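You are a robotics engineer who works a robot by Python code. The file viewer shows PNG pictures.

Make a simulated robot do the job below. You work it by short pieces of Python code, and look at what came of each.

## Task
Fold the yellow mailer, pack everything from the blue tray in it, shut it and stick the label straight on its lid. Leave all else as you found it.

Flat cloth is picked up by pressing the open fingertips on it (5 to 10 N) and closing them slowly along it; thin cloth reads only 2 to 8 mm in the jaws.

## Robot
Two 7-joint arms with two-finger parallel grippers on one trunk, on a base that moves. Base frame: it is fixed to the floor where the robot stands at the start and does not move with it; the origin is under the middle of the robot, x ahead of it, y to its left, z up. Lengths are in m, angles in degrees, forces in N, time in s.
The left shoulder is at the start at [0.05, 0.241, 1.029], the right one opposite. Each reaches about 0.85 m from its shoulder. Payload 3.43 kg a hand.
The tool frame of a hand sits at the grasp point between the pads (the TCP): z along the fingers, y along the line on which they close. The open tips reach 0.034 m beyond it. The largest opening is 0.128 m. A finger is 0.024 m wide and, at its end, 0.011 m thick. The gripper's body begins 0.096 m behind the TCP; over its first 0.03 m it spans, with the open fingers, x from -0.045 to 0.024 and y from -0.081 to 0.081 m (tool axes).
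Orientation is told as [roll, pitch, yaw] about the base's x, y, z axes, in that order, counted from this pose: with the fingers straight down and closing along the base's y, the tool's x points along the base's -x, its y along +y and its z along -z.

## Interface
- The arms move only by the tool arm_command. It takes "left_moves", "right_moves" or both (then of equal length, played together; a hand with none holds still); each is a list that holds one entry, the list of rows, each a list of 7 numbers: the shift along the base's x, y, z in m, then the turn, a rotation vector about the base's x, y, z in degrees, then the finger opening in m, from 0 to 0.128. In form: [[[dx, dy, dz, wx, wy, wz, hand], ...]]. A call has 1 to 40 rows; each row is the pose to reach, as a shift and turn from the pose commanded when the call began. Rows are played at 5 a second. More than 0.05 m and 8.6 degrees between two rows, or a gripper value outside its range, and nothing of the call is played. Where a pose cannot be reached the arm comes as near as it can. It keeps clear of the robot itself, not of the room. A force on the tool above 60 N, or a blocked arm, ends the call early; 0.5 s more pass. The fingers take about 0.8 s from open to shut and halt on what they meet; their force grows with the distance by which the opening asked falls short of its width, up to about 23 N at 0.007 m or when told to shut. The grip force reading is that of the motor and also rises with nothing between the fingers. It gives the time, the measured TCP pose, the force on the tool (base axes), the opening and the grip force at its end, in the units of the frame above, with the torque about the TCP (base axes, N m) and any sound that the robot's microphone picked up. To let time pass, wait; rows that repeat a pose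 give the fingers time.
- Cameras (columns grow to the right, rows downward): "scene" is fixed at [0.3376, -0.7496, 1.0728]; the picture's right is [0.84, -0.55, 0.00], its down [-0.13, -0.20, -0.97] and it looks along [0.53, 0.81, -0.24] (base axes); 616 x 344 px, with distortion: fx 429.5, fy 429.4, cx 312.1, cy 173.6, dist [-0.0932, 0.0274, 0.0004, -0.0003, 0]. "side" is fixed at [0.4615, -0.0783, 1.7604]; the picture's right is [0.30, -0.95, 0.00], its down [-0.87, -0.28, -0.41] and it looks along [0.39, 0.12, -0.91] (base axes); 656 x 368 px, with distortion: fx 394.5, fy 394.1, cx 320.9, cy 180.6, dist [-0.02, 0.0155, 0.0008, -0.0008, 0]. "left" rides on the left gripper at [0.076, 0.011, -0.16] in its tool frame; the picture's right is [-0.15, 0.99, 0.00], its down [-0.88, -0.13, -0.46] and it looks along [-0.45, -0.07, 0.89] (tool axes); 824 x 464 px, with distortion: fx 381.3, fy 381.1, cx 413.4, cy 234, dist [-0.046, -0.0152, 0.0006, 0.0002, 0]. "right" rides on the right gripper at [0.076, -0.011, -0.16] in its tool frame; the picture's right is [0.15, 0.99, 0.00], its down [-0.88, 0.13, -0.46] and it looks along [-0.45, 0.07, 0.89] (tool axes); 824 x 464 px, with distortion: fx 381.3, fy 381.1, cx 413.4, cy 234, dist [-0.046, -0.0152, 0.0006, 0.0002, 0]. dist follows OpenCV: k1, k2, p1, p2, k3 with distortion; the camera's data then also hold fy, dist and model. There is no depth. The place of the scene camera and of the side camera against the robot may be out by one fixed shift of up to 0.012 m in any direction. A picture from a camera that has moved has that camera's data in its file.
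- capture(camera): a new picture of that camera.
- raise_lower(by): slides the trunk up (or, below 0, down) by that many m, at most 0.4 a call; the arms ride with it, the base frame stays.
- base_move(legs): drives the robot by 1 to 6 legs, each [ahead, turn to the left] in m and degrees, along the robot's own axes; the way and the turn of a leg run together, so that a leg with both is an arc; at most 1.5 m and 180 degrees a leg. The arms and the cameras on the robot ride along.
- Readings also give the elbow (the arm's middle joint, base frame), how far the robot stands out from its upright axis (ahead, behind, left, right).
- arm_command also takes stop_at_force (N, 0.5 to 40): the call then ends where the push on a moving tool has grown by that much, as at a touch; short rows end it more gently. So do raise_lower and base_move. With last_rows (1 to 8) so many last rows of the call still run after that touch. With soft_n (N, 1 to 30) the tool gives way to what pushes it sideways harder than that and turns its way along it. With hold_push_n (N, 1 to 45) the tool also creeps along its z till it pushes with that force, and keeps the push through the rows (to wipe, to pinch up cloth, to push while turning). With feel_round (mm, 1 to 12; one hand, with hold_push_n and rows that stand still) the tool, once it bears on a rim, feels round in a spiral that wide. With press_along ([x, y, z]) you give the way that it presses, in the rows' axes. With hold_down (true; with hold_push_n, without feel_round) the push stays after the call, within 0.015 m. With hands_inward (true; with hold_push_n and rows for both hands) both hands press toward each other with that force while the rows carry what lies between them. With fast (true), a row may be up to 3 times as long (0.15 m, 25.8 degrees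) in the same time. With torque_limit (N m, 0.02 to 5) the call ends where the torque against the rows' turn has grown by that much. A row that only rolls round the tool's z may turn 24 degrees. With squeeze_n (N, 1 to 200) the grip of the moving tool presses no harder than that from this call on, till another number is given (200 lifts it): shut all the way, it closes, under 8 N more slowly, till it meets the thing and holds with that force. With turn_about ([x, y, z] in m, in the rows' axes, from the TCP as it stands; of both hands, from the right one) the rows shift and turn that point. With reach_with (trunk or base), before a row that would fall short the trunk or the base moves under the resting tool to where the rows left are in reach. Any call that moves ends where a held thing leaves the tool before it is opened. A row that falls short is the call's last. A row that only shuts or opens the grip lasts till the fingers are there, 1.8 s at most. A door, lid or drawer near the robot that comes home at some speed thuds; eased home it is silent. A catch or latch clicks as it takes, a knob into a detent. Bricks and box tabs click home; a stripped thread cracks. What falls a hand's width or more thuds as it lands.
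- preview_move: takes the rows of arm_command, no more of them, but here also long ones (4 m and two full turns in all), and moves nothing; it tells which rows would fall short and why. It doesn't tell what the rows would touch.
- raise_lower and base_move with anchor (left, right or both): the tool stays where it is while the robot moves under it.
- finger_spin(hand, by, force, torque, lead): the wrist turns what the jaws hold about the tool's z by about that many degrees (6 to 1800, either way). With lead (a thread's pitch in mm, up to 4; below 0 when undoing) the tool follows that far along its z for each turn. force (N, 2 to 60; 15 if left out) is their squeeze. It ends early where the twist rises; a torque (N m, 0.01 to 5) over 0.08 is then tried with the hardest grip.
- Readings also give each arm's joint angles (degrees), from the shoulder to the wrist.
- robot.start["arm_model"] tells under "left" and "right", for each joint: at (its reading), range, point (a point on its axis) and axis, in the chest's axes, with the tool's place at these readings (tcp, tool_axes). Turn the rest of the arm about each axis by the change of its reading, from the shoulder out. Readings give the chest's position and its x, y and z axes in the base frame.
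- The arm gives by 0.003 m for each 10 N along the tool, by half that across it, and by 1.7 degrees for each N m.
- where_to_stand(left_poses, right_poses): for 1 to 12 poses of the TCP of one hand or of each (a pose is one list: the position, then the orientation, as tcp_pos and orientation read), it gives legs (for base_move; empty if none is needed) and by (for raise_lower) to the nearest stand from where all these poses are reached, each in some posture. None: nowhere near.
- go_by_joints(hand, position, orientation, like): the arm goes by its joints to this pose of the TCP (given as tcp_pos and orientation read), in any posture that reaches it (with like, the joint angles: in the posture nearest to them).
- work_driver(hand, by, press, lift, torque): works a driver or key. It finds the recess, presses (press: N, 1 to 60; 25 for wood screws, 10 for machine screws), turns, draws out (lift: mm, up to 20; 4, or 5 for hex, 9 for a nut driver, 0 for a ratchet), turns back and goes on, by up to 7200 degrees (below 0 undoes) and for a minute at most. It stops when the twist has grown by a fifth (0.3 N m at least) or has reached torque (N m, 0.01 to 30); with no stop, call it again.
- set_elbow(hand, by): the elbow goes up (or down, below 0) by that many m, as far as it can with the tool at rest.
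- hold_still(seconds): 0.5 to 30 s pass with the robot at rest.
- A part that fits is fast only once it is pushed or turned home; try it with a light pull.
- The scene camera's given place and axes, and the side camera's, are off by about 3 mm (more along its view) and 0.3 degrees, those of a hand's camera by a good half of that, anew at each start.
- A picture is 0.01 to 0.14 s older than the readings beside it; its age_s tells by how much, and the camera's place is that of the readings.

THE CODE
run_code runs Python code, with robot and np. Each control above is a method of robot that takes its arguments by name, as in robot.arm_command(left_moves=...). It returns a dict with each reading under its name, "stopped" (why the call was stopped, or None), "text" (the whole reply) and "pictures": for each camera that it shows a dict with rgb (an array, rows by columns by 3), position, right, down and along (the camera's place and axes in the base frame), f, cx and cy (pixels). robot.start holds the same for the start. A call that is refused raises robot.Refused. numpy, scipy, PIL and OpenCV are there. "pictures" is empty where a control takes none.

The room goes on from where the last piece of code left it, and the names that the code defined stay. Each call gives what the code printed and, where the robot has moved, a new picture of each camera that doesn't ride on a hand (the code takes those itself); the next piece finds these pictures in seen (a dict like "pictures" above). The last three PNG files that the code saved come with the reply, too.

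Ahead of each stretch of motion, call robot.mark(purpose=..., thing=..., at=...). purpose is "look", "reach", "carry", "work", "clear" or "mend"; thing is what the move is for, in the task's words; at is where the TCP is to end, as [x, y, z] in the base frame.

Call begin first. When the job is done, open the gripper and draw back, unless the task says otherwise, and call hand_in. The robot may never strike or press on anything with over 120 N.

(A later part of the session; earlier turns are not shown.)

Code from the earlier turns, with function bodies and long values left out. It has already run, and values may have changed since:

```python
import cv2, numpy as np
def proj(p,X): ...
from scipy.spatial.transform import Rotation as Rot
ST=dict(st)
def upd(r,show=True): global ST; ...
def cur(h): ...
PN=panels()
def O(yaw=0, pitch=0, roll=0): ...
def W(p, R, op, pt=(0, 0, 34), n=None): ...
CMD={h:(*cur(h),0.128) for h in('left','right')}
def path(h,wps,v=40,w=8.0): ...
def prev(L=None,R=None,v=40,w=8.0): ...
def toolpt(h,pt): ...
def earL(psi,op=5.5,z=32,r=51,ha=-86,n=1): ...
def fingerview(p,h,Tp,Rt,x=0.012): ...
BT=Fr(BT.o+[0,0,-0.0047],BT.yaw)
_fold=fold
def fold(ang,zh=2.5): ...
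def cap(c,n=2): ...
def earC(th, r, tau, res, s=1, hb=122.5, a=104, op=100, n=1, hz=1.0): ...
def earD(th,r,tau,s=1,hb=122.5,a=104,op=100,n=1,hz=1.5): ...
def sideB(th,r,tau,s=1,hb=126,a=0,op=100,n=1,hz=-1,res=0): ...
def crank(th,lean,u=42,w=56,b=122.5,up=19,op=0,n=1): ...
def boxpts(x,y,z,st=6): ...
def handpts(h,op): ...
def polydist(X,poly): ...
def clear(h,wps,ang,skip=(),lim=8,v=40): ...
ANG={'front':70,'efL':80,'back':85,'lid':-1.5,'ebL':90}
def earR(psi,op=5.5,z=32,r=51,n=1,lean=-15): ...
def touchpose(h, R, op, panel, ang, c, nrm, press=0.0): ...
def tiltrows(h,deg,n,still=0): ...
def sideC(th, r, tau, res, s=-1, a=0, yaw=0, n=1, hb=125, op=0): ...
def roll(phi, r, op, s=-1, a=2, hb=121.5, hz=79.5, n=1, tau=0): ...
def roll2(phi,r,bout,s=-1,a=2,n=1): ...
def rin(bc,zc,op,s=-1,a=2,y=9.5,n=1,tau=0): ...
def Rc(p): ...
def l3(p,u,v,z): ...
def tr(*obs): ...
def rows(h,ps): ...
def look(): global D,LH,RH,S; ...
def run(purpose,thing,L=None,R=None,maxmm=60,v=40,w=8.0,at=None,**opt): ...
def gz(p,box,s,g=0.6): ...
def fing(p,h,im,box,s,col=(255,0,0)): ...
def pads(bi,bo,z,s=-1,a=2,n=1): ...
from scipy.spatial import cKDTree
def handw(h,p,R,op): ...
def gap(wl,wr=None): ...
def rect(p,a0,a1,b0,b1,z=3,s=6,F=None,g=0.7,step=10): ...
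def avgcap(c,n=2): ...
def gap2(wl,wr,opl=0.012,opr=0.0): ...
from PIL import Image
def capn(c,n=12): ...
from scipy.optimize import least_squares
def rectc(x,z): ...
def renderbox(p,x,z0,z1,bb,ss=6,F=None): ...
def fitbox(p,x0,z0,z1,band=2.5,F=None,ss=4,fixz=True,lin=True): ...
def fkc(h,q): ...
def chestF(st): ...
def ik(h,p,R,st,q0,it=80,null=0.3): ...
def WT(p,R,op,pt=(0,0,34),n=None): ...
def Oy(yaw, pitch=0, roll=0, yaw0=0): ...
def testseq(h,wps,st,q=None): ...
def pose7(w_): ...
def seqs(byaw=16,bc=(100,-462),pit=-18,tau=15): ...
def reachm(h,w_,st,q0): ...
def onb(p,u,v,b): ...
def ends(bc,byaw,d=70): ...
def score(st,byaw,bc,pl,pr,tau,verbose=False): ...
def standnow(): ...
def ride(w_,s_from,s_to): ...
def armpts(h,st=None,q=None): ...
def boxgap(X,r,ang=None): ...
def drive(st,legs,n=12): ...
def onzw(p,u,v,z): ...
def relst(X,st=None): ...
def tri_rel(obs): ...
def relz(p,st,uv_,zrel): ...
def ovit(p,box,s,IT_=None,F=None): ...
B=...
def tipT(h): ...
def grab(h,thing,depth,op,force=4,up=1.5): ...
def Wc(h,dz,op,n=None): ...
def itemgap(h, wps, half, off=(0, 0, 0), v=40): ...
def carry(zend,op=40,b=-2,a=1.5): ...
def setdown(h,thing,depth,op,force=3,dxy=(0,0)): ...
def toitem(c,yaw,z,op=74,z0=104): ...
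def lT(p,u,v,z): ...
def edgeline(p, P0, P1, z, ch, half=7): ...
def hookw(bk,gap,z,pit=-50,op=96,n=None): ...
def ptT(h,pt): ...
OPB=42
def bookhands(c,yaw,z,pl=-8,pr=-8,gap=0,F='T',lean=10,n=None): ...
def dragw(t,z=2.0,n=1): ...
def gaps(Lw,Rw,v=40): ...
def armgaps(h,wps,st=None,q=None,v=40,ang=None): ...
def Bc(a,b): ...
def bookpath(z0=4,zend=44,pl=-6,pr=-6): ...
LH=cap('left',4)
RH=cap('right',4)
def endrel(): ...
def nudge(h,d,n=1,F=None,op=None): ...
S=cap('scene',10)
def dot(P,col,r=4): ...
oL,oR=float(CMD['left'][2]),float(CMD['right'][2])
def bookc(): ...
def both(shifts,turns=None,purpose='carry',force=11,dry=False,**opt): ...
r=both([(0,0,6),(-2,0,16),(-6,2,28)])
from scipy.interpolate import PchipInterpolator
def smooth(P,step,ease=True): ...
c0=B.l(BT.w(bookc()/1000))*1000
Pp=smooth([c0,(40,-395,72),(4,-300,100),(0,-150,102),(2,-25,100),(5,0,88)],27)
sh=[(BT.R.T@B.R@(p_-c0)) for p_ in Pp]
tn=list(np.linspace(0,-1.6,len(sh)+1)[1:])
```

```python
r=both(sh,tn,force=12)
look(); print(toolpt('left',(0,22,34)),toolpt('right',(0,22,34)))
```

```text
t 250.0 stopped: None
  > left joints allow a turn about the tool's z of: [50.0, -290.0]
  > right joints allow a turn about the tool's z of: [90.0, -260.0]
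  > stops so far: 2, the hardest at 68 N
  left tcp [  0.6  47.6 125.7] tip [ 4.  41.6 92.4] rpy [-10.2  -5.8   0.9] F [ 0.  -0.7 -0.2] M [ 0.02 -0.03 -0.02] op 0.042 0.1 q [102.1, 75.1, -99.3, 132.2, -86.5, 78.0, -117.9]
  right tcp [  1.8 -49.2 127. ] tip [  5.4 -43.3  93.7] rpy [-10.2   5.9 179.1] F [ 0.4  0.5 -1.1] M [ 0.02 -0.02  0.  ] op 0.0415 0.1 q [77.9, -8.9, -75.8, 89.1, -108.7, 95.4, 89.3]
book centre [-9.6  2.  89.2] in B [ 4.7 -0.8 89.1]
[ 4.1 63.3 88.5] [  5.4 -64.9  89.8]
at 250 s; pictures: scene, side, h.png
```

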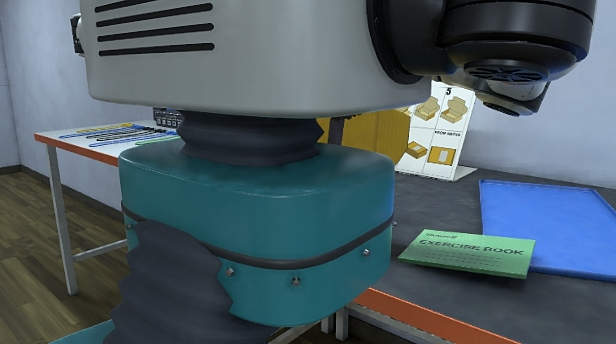

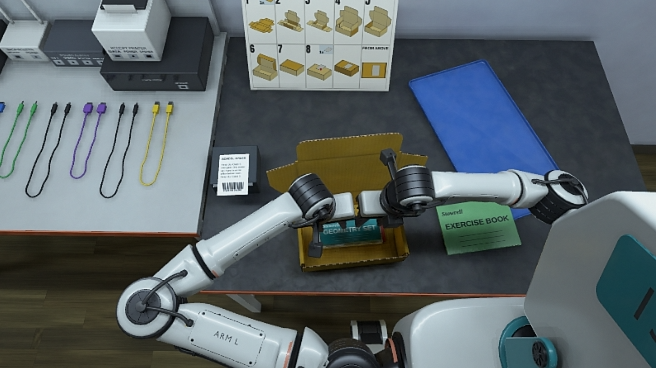

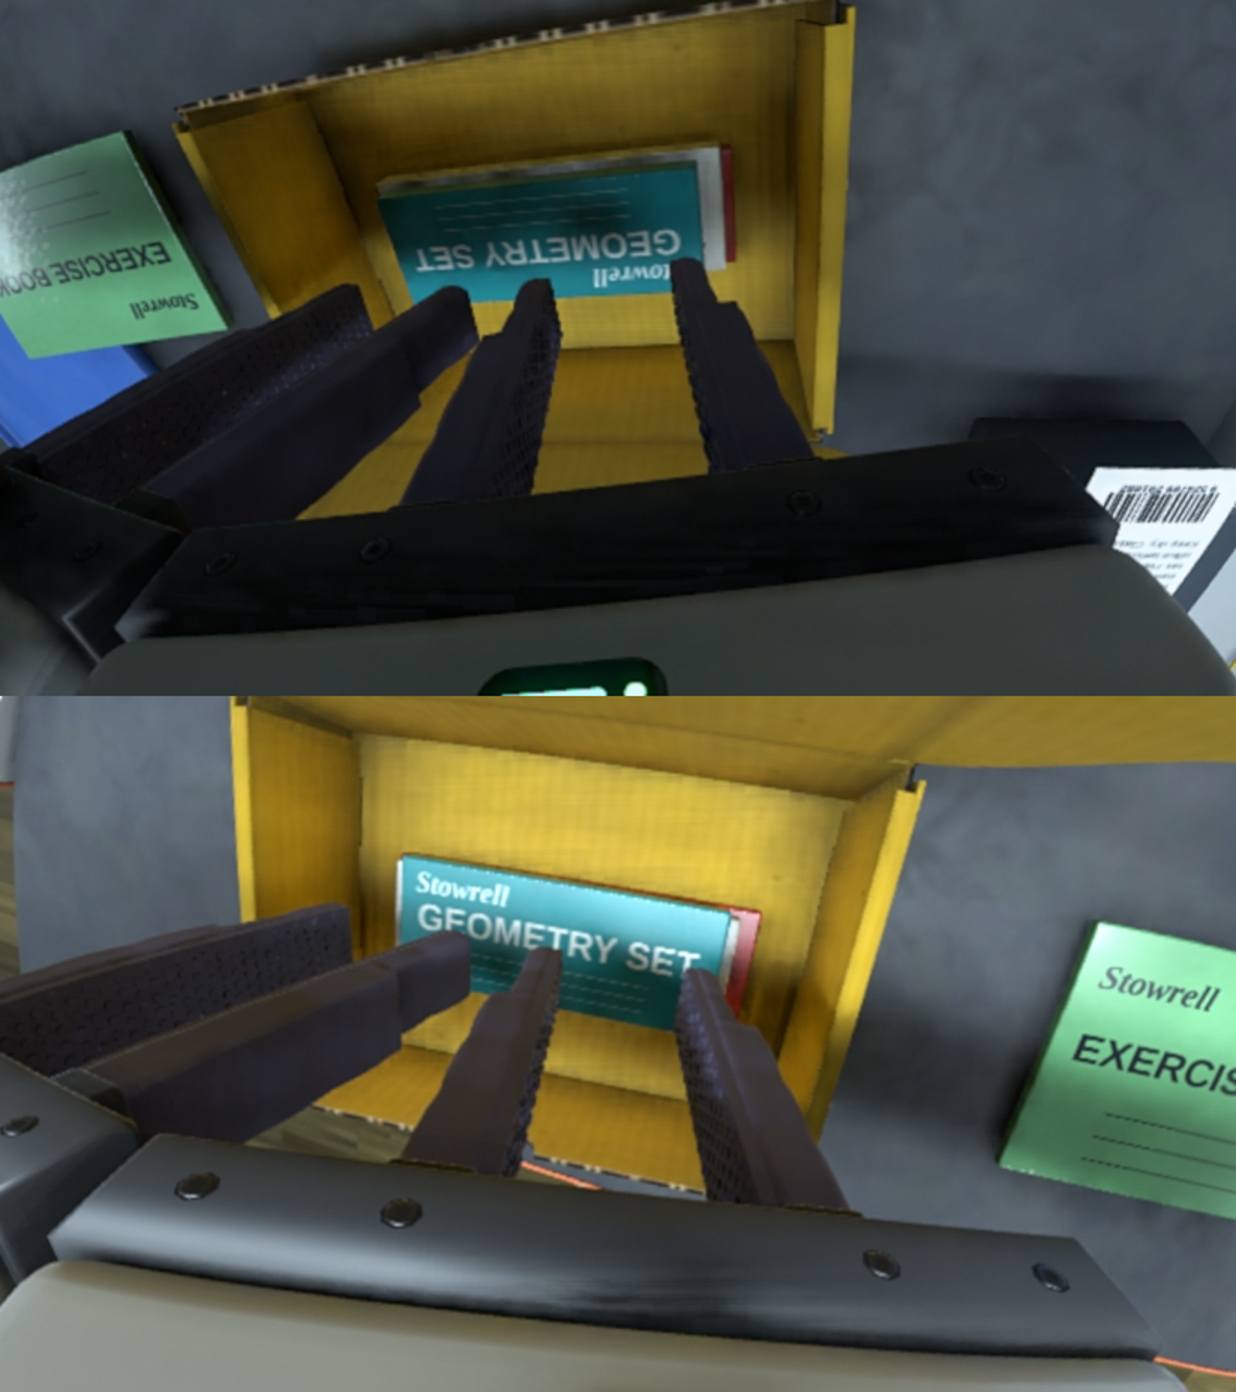

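```python
print(r['text'])
Dm,Sm,Lm,Rm=cap('side',8),cap('scene',8),cap('left',4),cap('right',4)
gz(Dm,(420,160,590,280),8,g=0.9).save('a.png'); gz(Sm,(380,200,616,310),6,g=0.8).save('b.png')
Image.fromarray(np.hstack([np.array(gz(Lm,(0,60,200,320),4)),np.array(gz(Rm,(624,110,824,370),4,g=1))])).save('c.png')
```

```text
time: 250.0
left_tcp_pos: [0.7387, -0.0135, 0.9075]
left_orientation: [-10.2, -5.8, 24.1]
left_contact_force: [0.3, -0.6, -0.2]
left_moment: [0.03, -0.02, -0.02]
left_opening: 0.042
left_finger_force: 0.1
left_joint angles: [102.1, 75.1, -99.3, 132.2, -86.5, 78.0, -117.9]
left_elbow: [0.4533, 0.1799, 1.1374]
right_tcp_pos: [0.778, -0.102, 0.9088]
right_orientation: [-10.2, 5.9, -157.7]
right_contact_force: [0.2, 0.6, -1.1]
right_moment: [0.03, -0.01, 0.0]
right_opening: 0.0415
right_finger_force: 0.1
right_joint angles: [77.9, -8.9, -75.8, 89.1, -108.7, 95.4, 89.3]
right_elbow: [0.8679, -0.4241, 1.065]
left joints allow a turn about the tool's z of: [50.0, -290.0]
right joints allow a turn about the tool's z of: [90.0, -260.0]
trunk travel left (down, up): [-0.293, 0.108]
robot x, y, heading: [0.4828, -0.3629, 18.1]
stands out: [0.447, 0.28, 0.598, 0.299]
chest position: [0.4814, -0.3698, 1.1217]
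chest axes: [[0.9489, 0.3156, 0.0], [-0.3156, 0.9489, 0.0001], [0.0, -0.0001, 1.0]]
stops so far: 2, the hardest at 68 N
at 250 s; pictures: a.png, b.png, c.png
```

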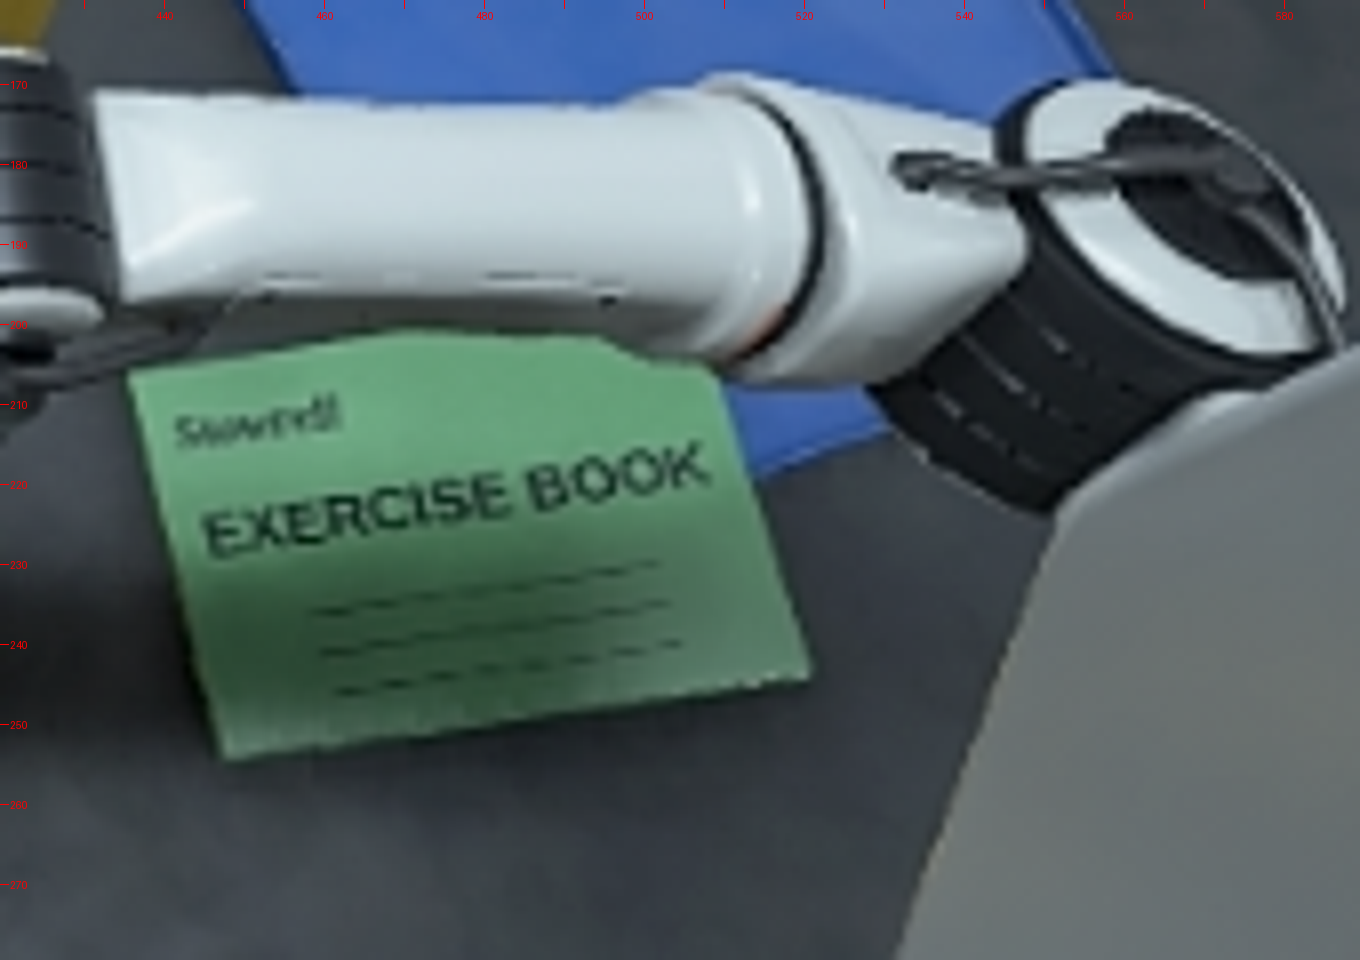

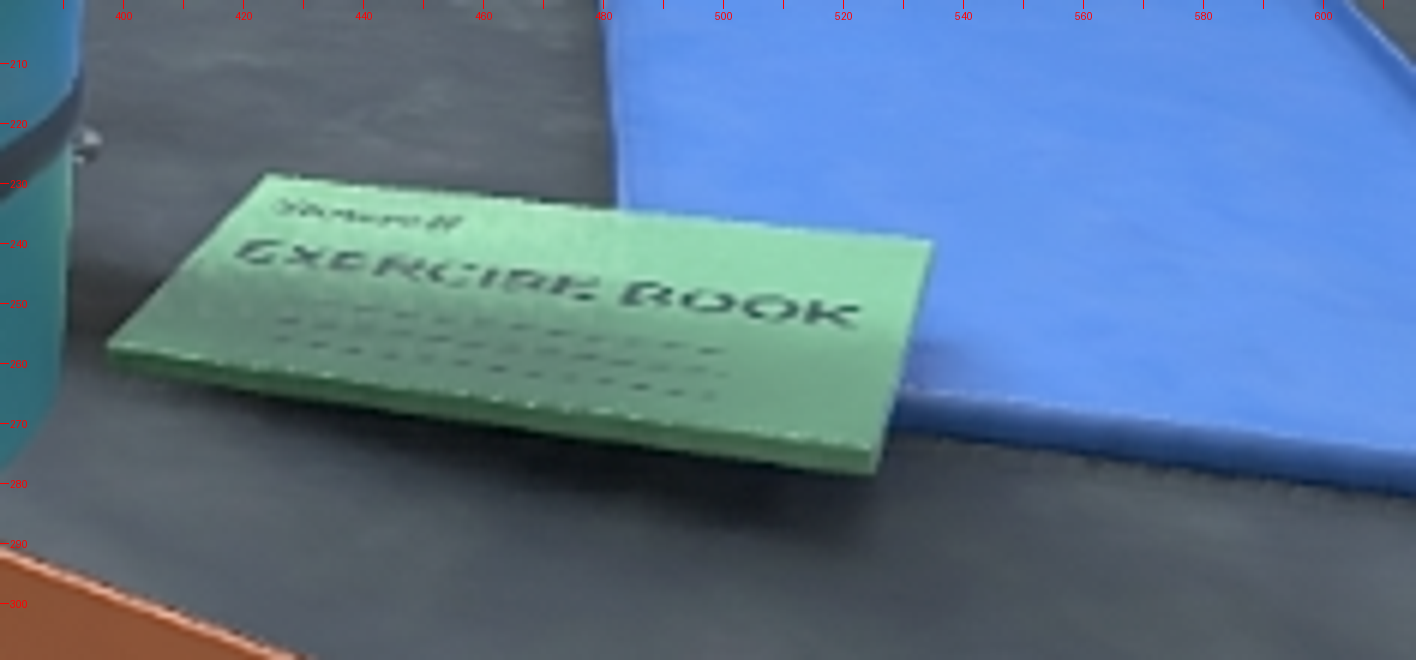

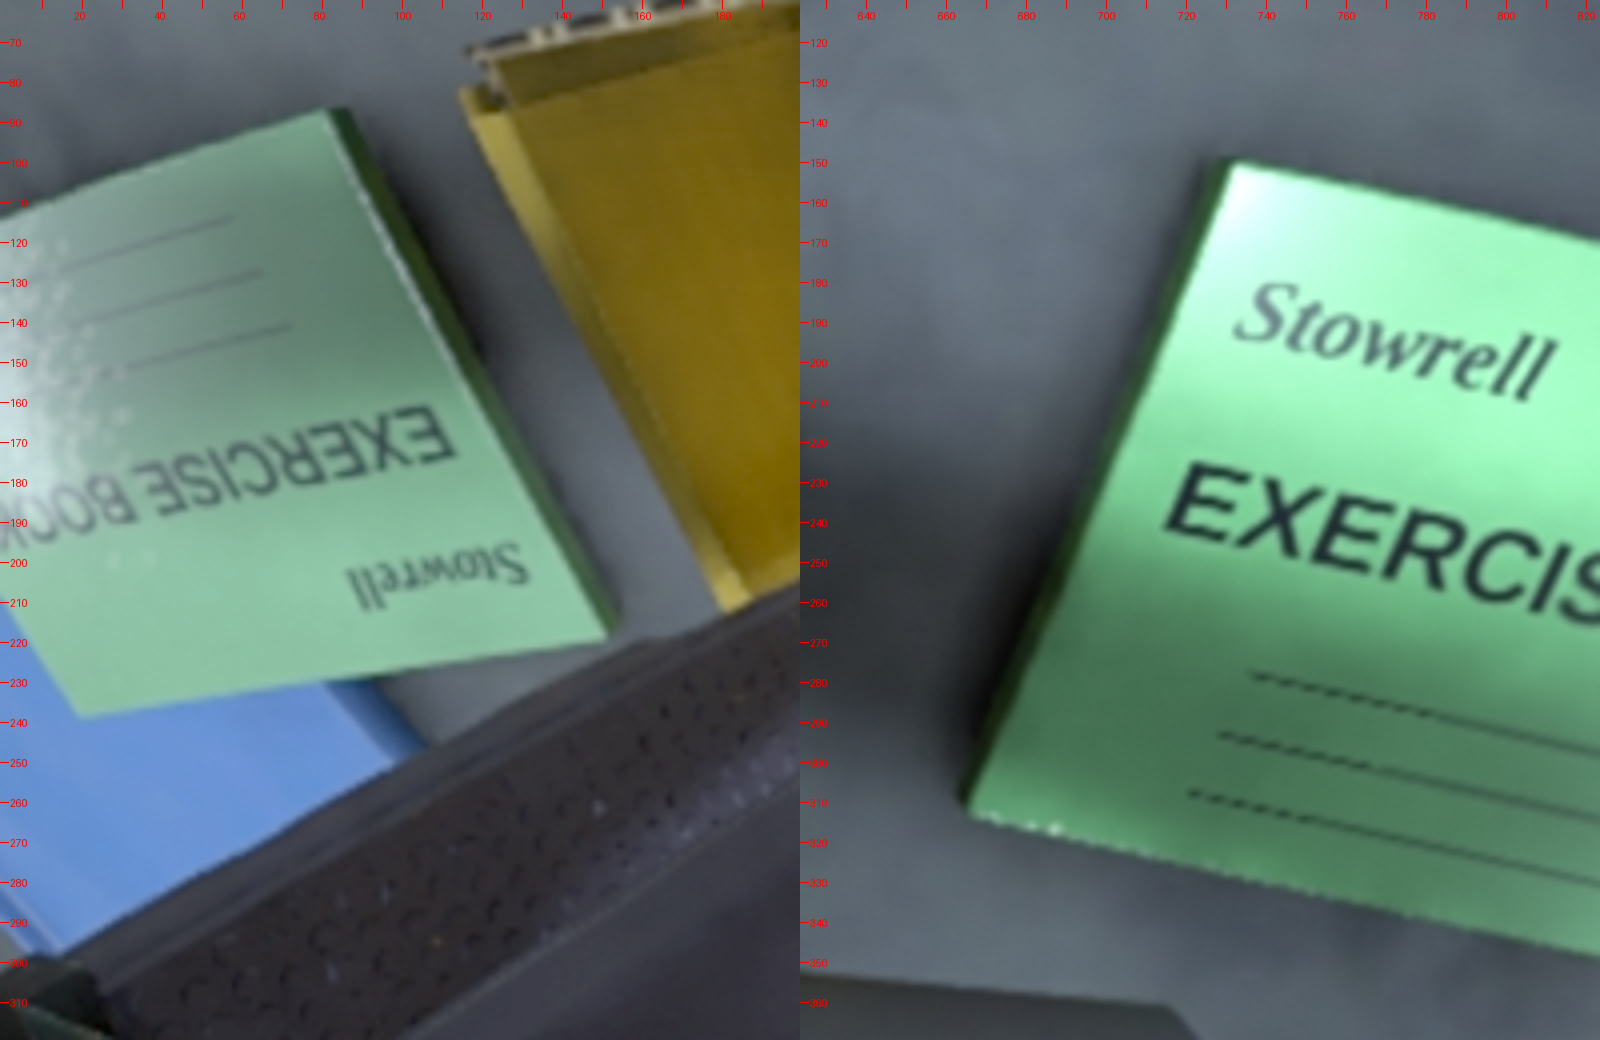

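```python
obsB={'RL':[(Dm,435.3,206.3),(Sm,423.7,228.4),(Lm,152,219),(Rm,732,150)],'FL':[(Dm,447.3,254.2),(Sm,397,256.8),(Lm,80,86.5),(Rm,666,313.5)],'FR':[(Dm,521,244.3),(Sm,525.3,274.5)],'RR':[(Sm,535,239.5),(Lm,20,239)]}
loc={'RL':(65,92.5),'FL':(-65,92.5),'FR':(-65,-92.5),'RR':(65,-92.5)}
def bookpt(x,u,v,w=0): return np.array(x[:3])+Rot.from_euler('ZYX',x[3:6],degrees=True).apply([u,v,w])
def fitbook(obs,x0):
    def f(x): return np.concatenate([proj(p,BT.w(bookpt(x,*loc[k])/1000))[0]-[u,v]+(np.array([-0.3,0.7])*-1 if False else 0) for k,o_ in obs.items() for p,u,v in o_])
    s_=least_squares(f,x0,loss='soft_l1'); return s_.x,s_.fun.reshape(-1,2).round(1)
xb,res_=fitbook(obsB,[0,-320,15,5,0,-5]); print(xb.round(1)); print(res_.tolist())
for k in loc: print(k,bookpt(xb,*loc[k]).round(1),'under',bookpt(xb,*loc[k],-6).round(1))
# rim top: left and front
print([lT(Sm,*uv_,12).tolist() for uv_ in((482.3,233),(480.3,203),(531,264.5),(612,274.5))])
print([lT(Dm,*uv_,12).tolist() for uv_ in((515.5,219),(529,213.5),(457,170.5),(450,160))])
rect(Dm,-200,150,-560,-130,z=15,s=3,F=BT,step=20).save('a.png')
```

```text
[  -6.9 -331.4   17.3    3.5   -1.    -5.7]
[[0.1, -1.0], [1.6, 1.1], [-0.3, 3.2], [-4.4, 2.3], [-0.4, -0.5], [1.1, -0.0], [0.2, 2.9], [-5.7, 0.7], [-0.1, -0.4], [0.2, 0.2], [1.1, 1.5], [-0.3, 1.2]]
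RL [  52.6 -235.6    9.2] under [  52.7 -236.2    3.2]
FL [ -77.1 -243.5    7. ] under [ -77.  -244.1    1. ]
FR [ -66.4 -427.2   25.4] under [ -66.2 -427.8   19.4]
RR [  63.4 -419.4   27.6] under [  63.5 -420.    21.6]
[[88.7, -327.8, 12.0], [263.0, -276.1, 12.0], [2.5, -424.1, 12.0], [34.3, -529.5, 12.0]]
[[3.2, -437.3, 12.0], [16.4, -476.7, 12.0], [149.8, -311.5, 12.0], [182.9, -298.3, 12.0]]
at 250 s; pictures: a.png
```

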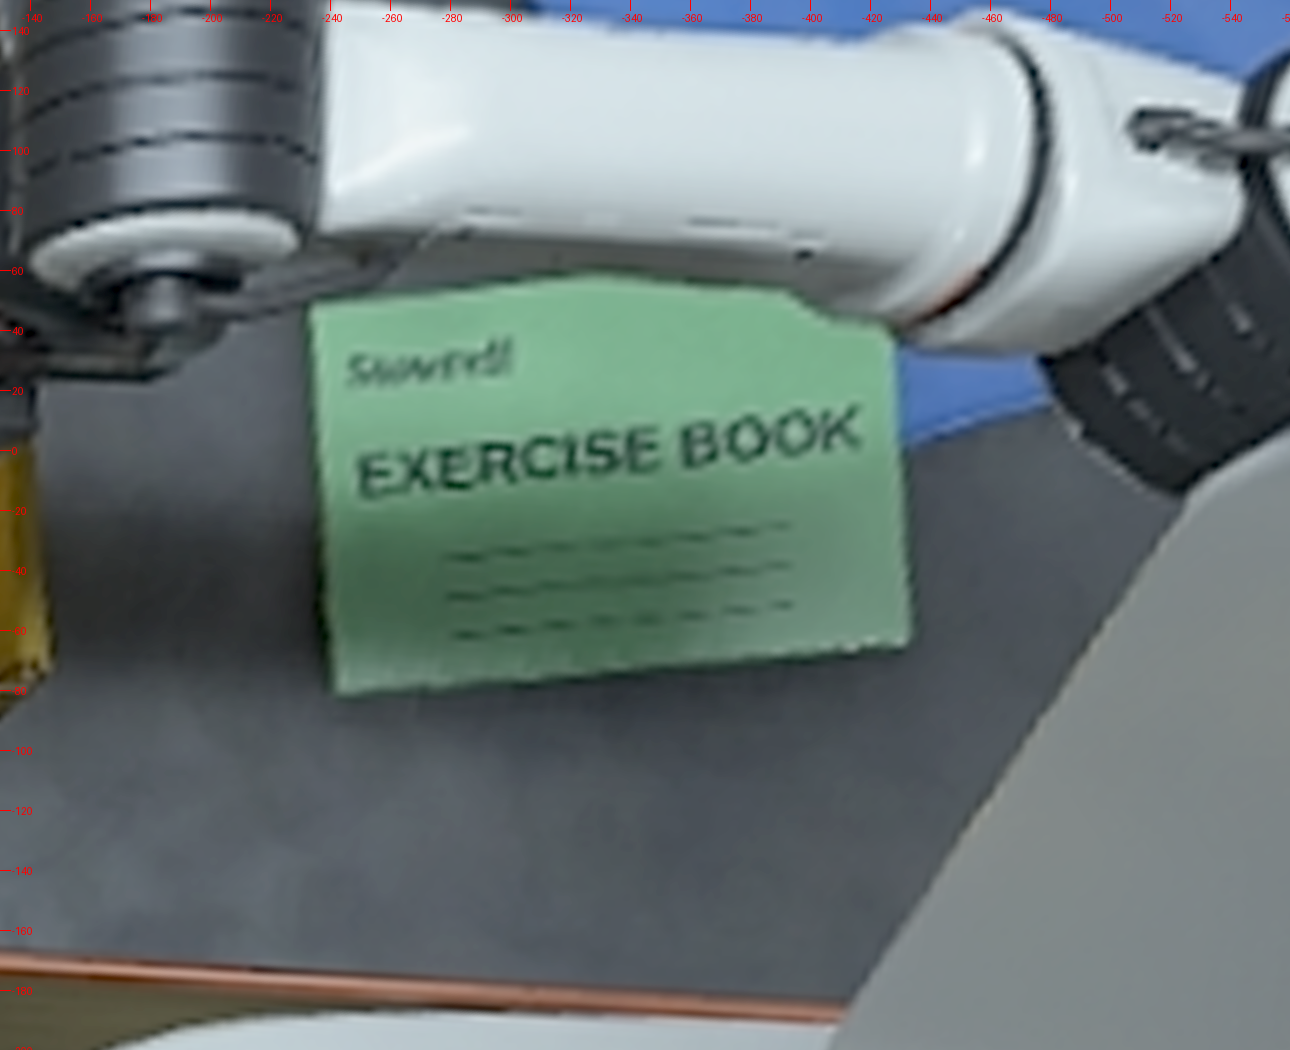

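```python
for k in('lid','tuck','duL','duR','back','front'): print(k,PN[k])
stn=standnow()
def pinchR(c,yaw,beta,op,pt,F='T',n=None):
    return (WT if F=='T' else W)(c,Oy(yaw,0,90-beta,-180),op,pt=pt,n=n)
q=ST['right_joint angles']
for nm_,w_ in [('pre',pinchR((-20,-450,25),3.5,28,30,(0,15,34))),('in',pinchR((-24,-410,13),3.5,25,30,(0,15,34))),('up',pinchR((-24,-390,68),3.5,25,6,(0,3,34))),('hi',pinchR((-12,-260,150),0,15,6,(0,3,34),'B')),('place',pinchR((-11,-62,88),0,20,6,(0,3,34),'B'))]:
    q,err,mg,el=ik('right',w_['p'],w_['R'],stn,q,it=150); print(nm_,round(err,1),round(mg),q.round(),el.round())
```

```text
lid ('back', ((156, 0), (0, -1)), [(156, -113.5), (315, -113.5), (315, 113.5), (156, 113.5)])
tuck ('lid', ((315, 0), (0, -1)), [(315, -110), (368, -110), (380, -104), (385.5, -92), (385.5, 92), (380, 104), (368, 110), (315, 110)])
duL ('lid', ((0, 113.5), (1, 0)), [(158, 113.5), (162, 126), (174, 145), (196, 163), (226, 180), (286, 180), (309, 113.5)])
duR ('lid', ((0, -113.5), (-1, 0)), [(158, -113.5), (162, -126), (174, -145), (196, -163), (226, -180), (286, -180), (309, -113.5)])
back ('floor', ((81.5, 0), (0, -1)), [(81.5, -122), (156, -122), (156, 122), (81.5, 122)])
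front ('floor', ((-81.5, 0), (0, 1)), [(-81.5, -122), (-156, -122), (-156, 122), (-81.5, 122)])
pre 0.0 41 [ 29.  73. -48.  92. -41.  74. -11.] [-289. -726.  256.]
in 0.0 46 [ 27.  70. -49.  95. -41.  69. -11.] [-284. -720.  240.]
up 0.0 42 [ 30.  73. -47. 102. -40.  68.  -4.] [-286. -725.  256.]
hi 0.0 30 [ 37.  61. -49. 114. -44.  54.  14.] [-240. -700.  219.]
place 0.0 34 [ 50.  32. -74. 110. -81.  33.  45.] [-130. -588.  170.]
at 250 s; pictures: none, as the robot has not moved
```

```python
def panelT(k,ang): return _fold(ang,1.5)[1][k]
def dustw(side,th,d=46,s=104,op=3,lean=8,ang=None,off=0,n=None):
    # hand from above, pinching the dust flap; th = fold angle; s = fingertips' height along the lid; d = distance from the crease
    an=dict(ang or ANG); k='du'+side; an[k]=th; R,t=panelT(k,an); sg=1 if side=='L' else -1
    P=R@np.array([156+s,sg*(113.5+d),1.5+off])+t; es=R[:,0]; ed=R[:,1]*sg
    z=-(es*np.cos(np.radians(lean))-ed*np.sin(np.radians(lean))); x=-(ed*np.cos(np.radians(lean))+es*np.sin(np.radians(lean)))
    return W(P,np.c_[x,np.cross(z,x),z],op,n=n)
for st in[stn,(stn[0],stn[1],8,stn[3]),(-0.42,-0.1,0,stn[3])]:
    print(np.round(st,2))
    for side,h,q in(('L','left',[105,40,-95,90,-80,85,-30]),('R','right',[100,10,-85,50,-70,95,-20])):
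        out=[]
        for th in(0,40,80,120,140,160):
            w_=dustw(side,th); q,err,mg,el=ik(h,w_['p'],w_['R'],st,q,it=60); out.append((round(err),round(mg),round(q[1]),round(q[3]),round(q[6])))
        print(' ',h,out)
for th in(0,90,110,130,145,160):
    a_,b_=dustw('L',th),dustw('R',th); an=dict(ANG,duL=th,duR=th); polys=fold(an,1.5)[0]
    XL={k:(v@a_['R'].T+a_['p']*1000) for k,v in handpts('left',0.003).items()}; XR=np.vstack(list(handpts('right',0.003).values()))@b_['R'].T+b_['p']*1000
    print(th,'hands',round(cKDTree(np.vstack(list(XL.values()))).query(XR)[0].min()),{k+'-'+pn:round(polydist(B.l(v/1000)*1000,polys[pn]).min()) for k,v in XL.items() for pn in('lid','tuck') if k in('fing','body')})
```

```text
[-0.38 -0.19 -2.35  1.12]
  left [(0, 14, 57, 94, -51), (0, 12, 57, 96, -10), (0, 14, 56, 97, 31), (0, 19, 55, 97, 72), (0, 22, 55, 96, 92), (0, 24, 55, 96, 112)]
  right [(0, 11, -12, 52, -34), (0, 11, -12, 54, 7), (0, 10, -13, 54, 46), (0, 8, -15, 52, 84), (0, 8, -15, 50, 104), (0, 7, -16, 49, 123)]
[-0.38 -0.19  8.    1.12]
  left [(0, 18, 39, 82, -57), (0, 17, 39, 84, -16), (0, 19, 38, 85, 24), (0, 22, 37, 85, 65), (0, 25, 37, 84, 85), (0, 27, 37, 84, 105)]
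  right [(0, 20, 5, 69, -25), (0, 22, 4, 70, 14), (0, 25, 2, 70, 53), (0, 23, 0, 69, 91), (0, 23, 0, 68, 110), (0, 22, -1, 67, 130)]
[-0.42 -0.1   0.    1.12]
  left [(0, 18, 37, 82, -47), (0, 17, 36, 83, -7), (0, 20, 35, 84, 33), (0, 24, 35, 84, 74), (0, 26, 34, 83, 94), (0, 29, 34, 82, 114)]
  right [(0, 19, 3, 60, -41), (0, 19, 3, 62, -1), (0, 23, 1, 62, 38), (0, 23, 0, 61, 78), (0, 23, 0, 59, 97), (0, 22, -1, 58, 117)]
0 hands 68 {'fing-lid': 22, 'fing-tuck': 19, 'body-lid': 69, 'body-tuck': 14}
90 hands 65 {'fing-lid': 22, 'fing-tuck': 13, 'body-lid': 69, 'body-tuck': 3}
110 hands 25 {'fing-lid': 15, 'fing-tuck': 5, 'body-lid': 69, 'body-tuck': 0}
130 hands 10 {'fing-lid': 5, 'fing-tuck': -1, 'body-lid': 69, 'body-tuck': 2}
145 hands 15 {'fing-lid': -1, 'fing-tuck': -1, 'body-lid': 69, 'body-tuck': 1}
160 hands 35 {'fing-lid': -1, 'fing-tuck': -1, 'body-lid': 69, 'body-tuck': 2}
at 250 s; pictures: none, as the robot has not moved
```

```python
BETA=17.5; OPI=84; PL=(0,OPI/2,34)
yb=3.5; ub=np.array([np.cos(np.radians(yb)),np.sin(np.radians(yb)),0]); vb=np.array([-ub[1],ub[0],0])
E0=bookpt(xb,-27,-92.5,-6); E0[2]=0; print('grip point on the right end',E0.round(1))
def insw(x,h,beta=BETA,op=OPI,n=None): return pinchR(E0+vb*x+[0,0,h],yb,beta,op,(0,op/2,34),n=n)
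Rw=[pinchR((-2,-115,108),0,72,46,(0,23,34),'B',n=2),pinchR((-18,-270,92),1,50,62,(0,31,34),'B'),insw(-14,42,24,80),insw(-14,14,n=1)]
preL=dustw('L',0,d=58,s=156,op=40,lean=0)
Lw=[W((-5,105,140),O(15,-3,-6),42,n=2),W((25,172,240),O(60,2,0),40,n=6),dict(preL,n=4)]
print(len(path('left',Lw)),len(path('right',Rw)),gaps(Lw,Rw)); clear('left',Lw,ANG,lim=18); print('R'); clear('right',Rw+[insw(20,10)],ANG,lim=14)
bookX=np.array([bookpt(xb,*q_) for q_ in boxpts((-65,65),(-92.5,92.5),(-6,0),3)])
rimX=np.array([[*(np.array([-17,-361])+t*d_),z_] for d_ in(np.array([0.959,0.283]),np.array([0.29,-0.957])) for t in np.arange(0,260,3) for z_ in(2,7,12)])
for i,(p,R,o) in enumerate(path('right',Rw+[insw(20,10)])):
    Hh={k:BT.l(p+v@R.T/1000)*1000 for k,v in handpts('right',o).items()}; X=np.vstack(list(Hh.values()))
    print(i+1,'book',round(cKDTree(bookX).query(X)[0].min()),'rim',round(cKDTree(rimX).query(X)[0].min()),'table',{k:round(v[:,2].min()) for k,v in Hh.items()})
prev(L=Lw,R=Rw+[insw(20,10)])
```

```text
grip point on the right end [ -28.3 -425.5    0. ]
12 13 [28, 87, 142, 194, 250, 304, 350, 403, 452, 495, 536, 573, 592]
 row 11 ['fing-duL 16']
R
 row 14 ['body-table 12']
1 book 167 rim 261 table {'fing': 96, 'body': 208, 'cam': 283, 'wrist': 287}
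2 book 151 rim 242 table {'fing': 105, 'body': 214, 'cam': 288, 'wrist': 291}
3 book 126 rim 214 table {'fing': 101, 'body': 203, 'cam': 282, 'wrist': 282}
4 book 104 rim 186 table {'fing': 97, 'body': 193, 'cam': 274, 'wrist': 272}
5 book 88 rim 158 table {'fing': 93, 'body': 182, 'cam': 266, 'wrist': 261}
6 book 79 rim 132 table {'fing': 89, 'body': 171, 'cam': 258, 'wrist': 250}
7 book 73 rim 108 table {'fing': 85, 'body': 159, 'cam': 248, 'wrist': 237}
8 book 58 rim 78 table {'fing': 74, 'body': 139, 'cam': 230, 'wrist': 215}
9 book 44 rim 53 table {'fing': 63, 'body': 119, 'cam': 210, 'wrist': 193}
10 book 31 rim 40 table {'fing': 52, 'body': 98, 'cam': 190, 'wrist': 169}
11 book 17 rim 32 table {'fing': 42, 'body': 78, 'cam': 169, 'wrist': 145}
12 book 20 rim 30 table {'fing': 32, 'body': 57, 'cam': 147, 'wrist': 121}
13 book 15 rim 21 table {'fing': 4, 'body': 16, 'cam': 103, 'wrist': 74}
14 book 4 rim 13 table {'fing': 0, 'body': 12, 'cam': 99, 'wrist': 70}
14 rows: every row is in reach
at 250 s; pictures: scene, side
```

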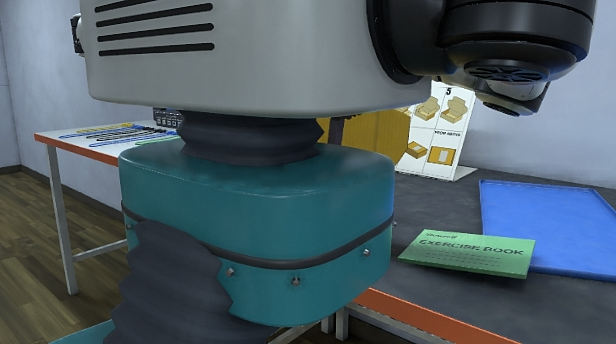

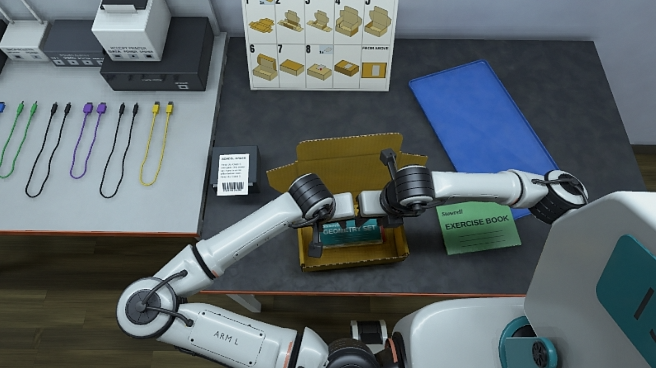

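```python
Rw=[pinchR((-2,-115,108),0,72,46,(0,23,34),'B',n=2),pinchR((-18,-275,96),1,50,62,(0,31,34),'B'),insw(-16,46,24,80),insw(-14,18,n=2)]
Lw=[W((-5,105,140),O(15,-3,-6),42,n=2),W((25,172,245),O(60,2,0),40,n=6),dict(dustw('L',0,d=58,s=162,op=40,lean=0),n=5)]
r=run('mend','exercise book (slipped out of the hands)',L=Lw,R=Rw,maxmm=520)
print(ptT('right',PL)); look(); gz(S,(400,180,616,320),6).save('c.png')
```

```text
14 rows
t 253.3 stopped: None
  > left joints allow a turn about the tool's z of: [110.0, -230.0]
  > right joints allow a turn about the tool's z of: [190.0, -180.0]
  > stops so far: 2, the hardest at 68 N
  left tcp [111.  171.2 271.4] tip [107.4 171.3 237.6] rpy [ 6.  -0.1 90. ] F [-0.6  0.1  0.6] M [-0.02  0.03  0.02] op 0.0409 0.2 q [117.9, 58.2, -100.1, 82.6, -74.0, 110.7, -59.3]
  right tcp [ -33.3 -458.8   70.1] tip [ -33.7 -426.4   60. ] rpy [ -72.7   -0.  -179.2] F [ 0.1 -0.1  0.2] M [-0.01 -0.02 -0.01] op 0.0834 0.1 q [14.4, 66.6, -30.5, 90.7, -39.0, 79.4, -10.7]
  resync right [0.7 1.9 1.8] 0.21
[ -26.9 -437.4   19.9]
at 253 s; pictures: scene, side, h.png, c.png
```

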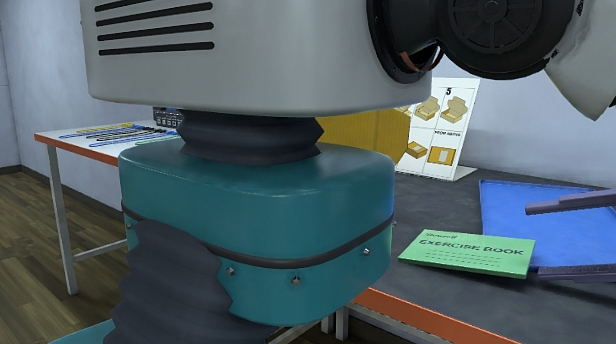

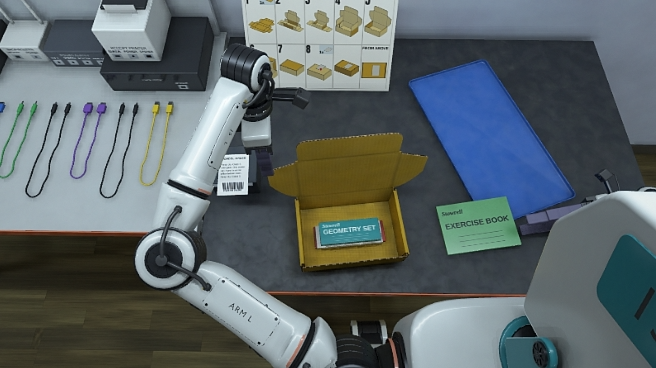

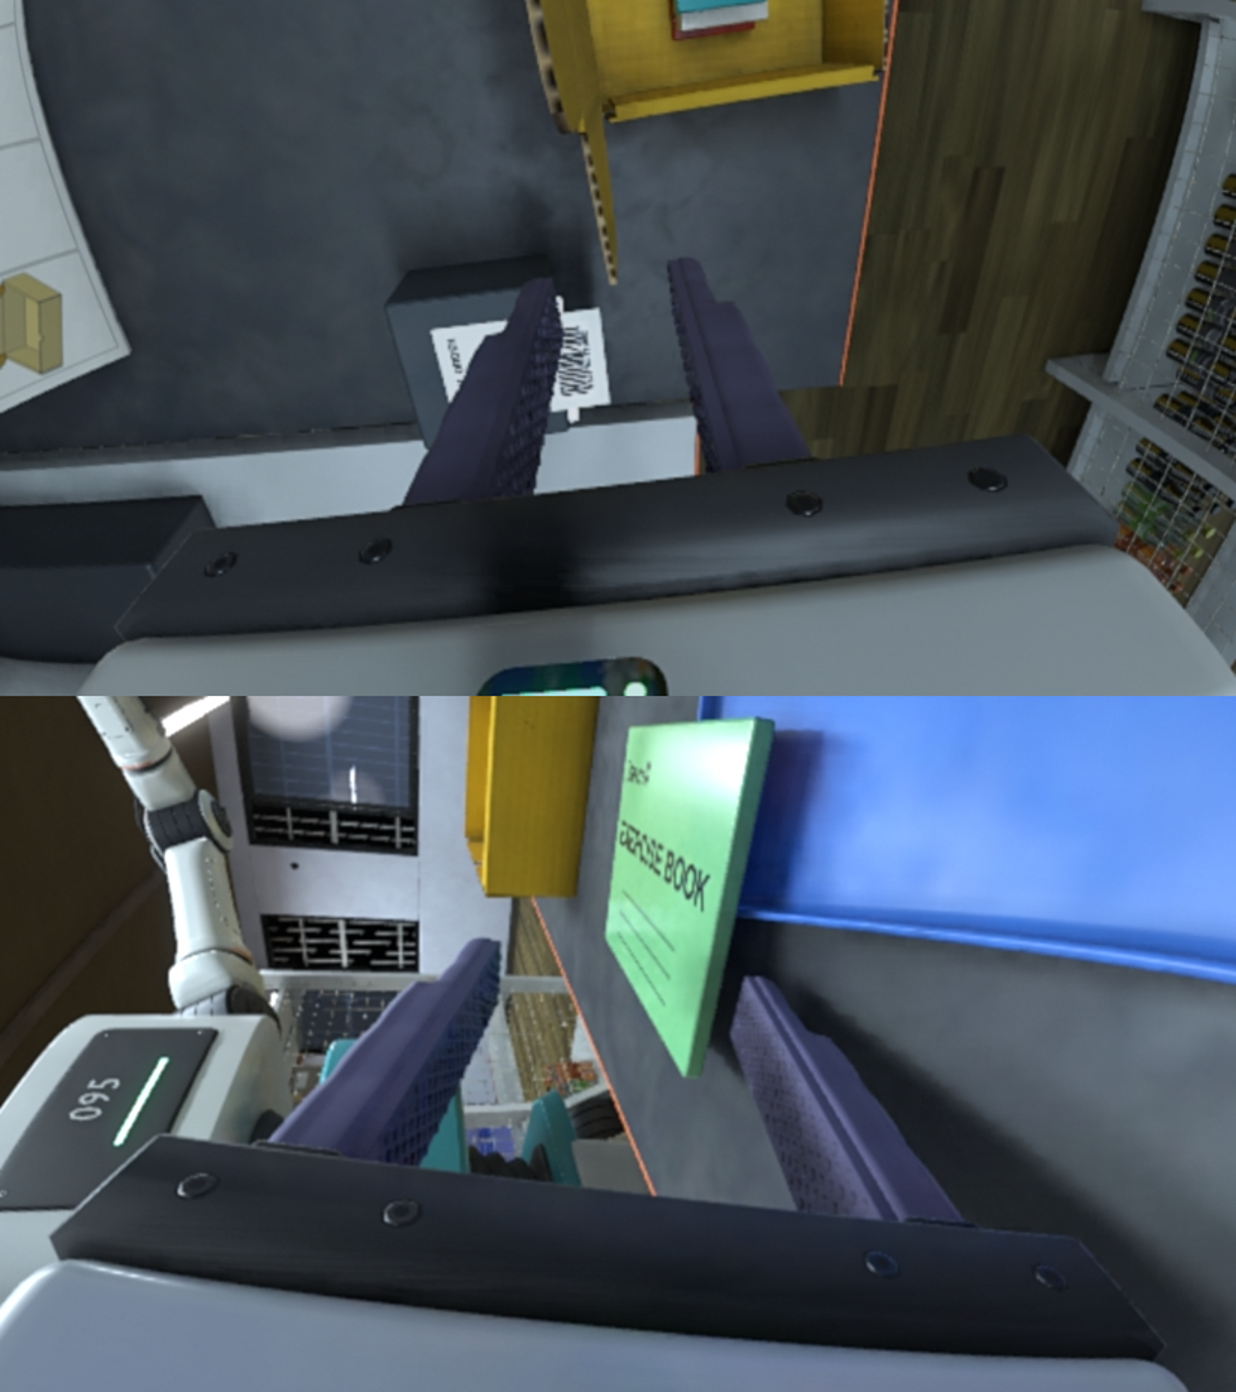

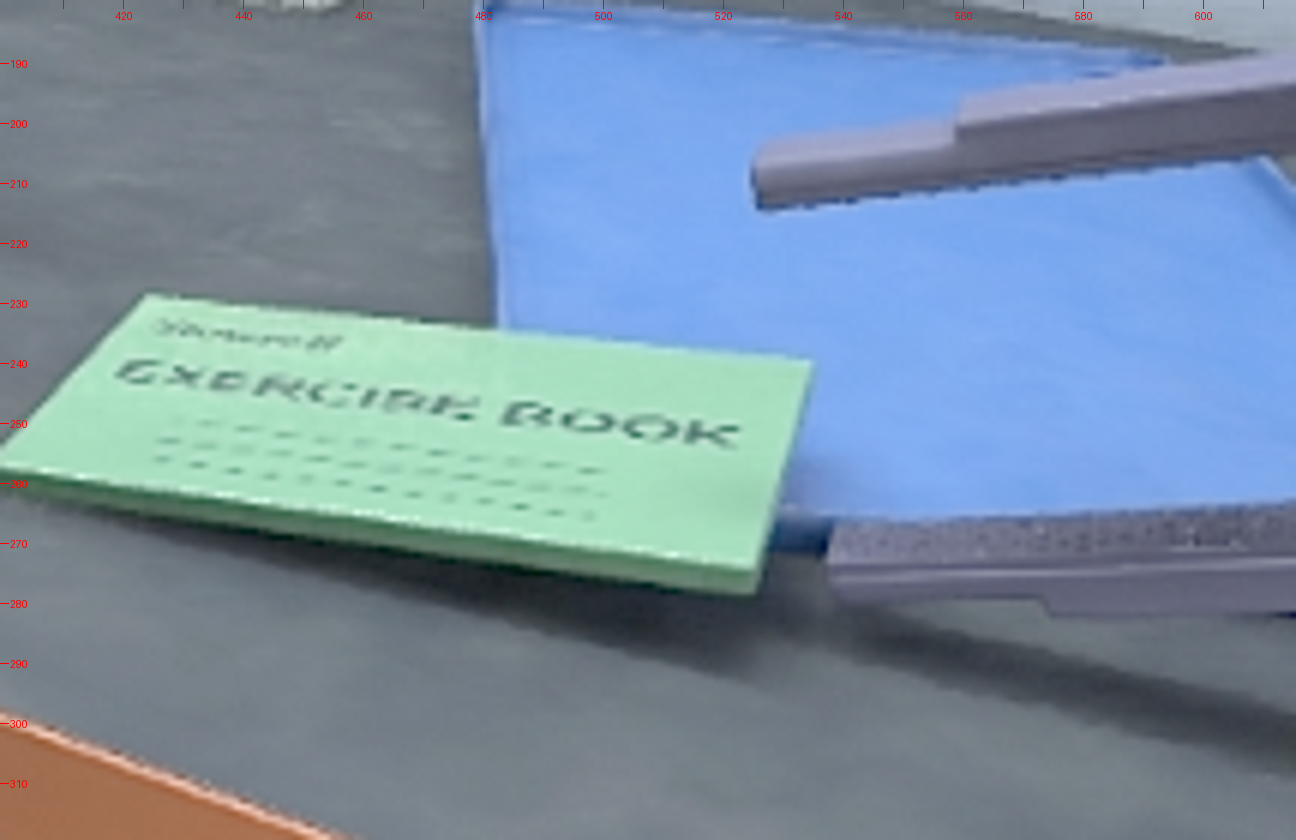

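```python
r=run('mend','exercise book (slipped out of the hands)',R=[insw(-5,13.5,n=1),insw(10,13,n=1),insw(21.5,13,n=1)])
print(ptT('right',PL)); RH=cap('right',3); S=cap('scene',4); gz(S,(400,180,616,320),6).save('c.png'); gz(RH,(300,0,640,330),3,g=1).save('a.png')
```

```text
3 rows
t 254.4 stopped: None
  > right joints allow a turn about the tool's z of: [190.0, -180.0]
  > stops so far: 2, the hardest at 68 N
  left tcp [111.1 171.  271.5] tip [107.6 171.1 237.7] rpy [ 5.9 -0.1 89.9] F [ 0.1  0.5 -0.3] M [-0.04 -0.    0.04] op 0.0409 0.0 q [118.0, 58.3, -100.0, 82.9, -74.1, 110.6, -59.3]
  right tcp [ -35.  -426.8   59.9] tip [ -35.6 -394.4   49.6] rpy [-7.240e+01 -1.000e-01 -1.791e+02] F [ 0.9 -1.  -0.2] M [-0.01  0.    0.  ] op 0.0834 0.0 q [13.7, 65.0, -31.9, 95.2, -41.3, 74.3, -8.8]
  resync left [ 2.4 -0.5  0.9] 0.19
  resync right [-0.6 -1.6 -3.4] 0.21
[ -30.3 -405.8    9.6]
at 254 s; pictures: scene, side, c.png, a.png
```

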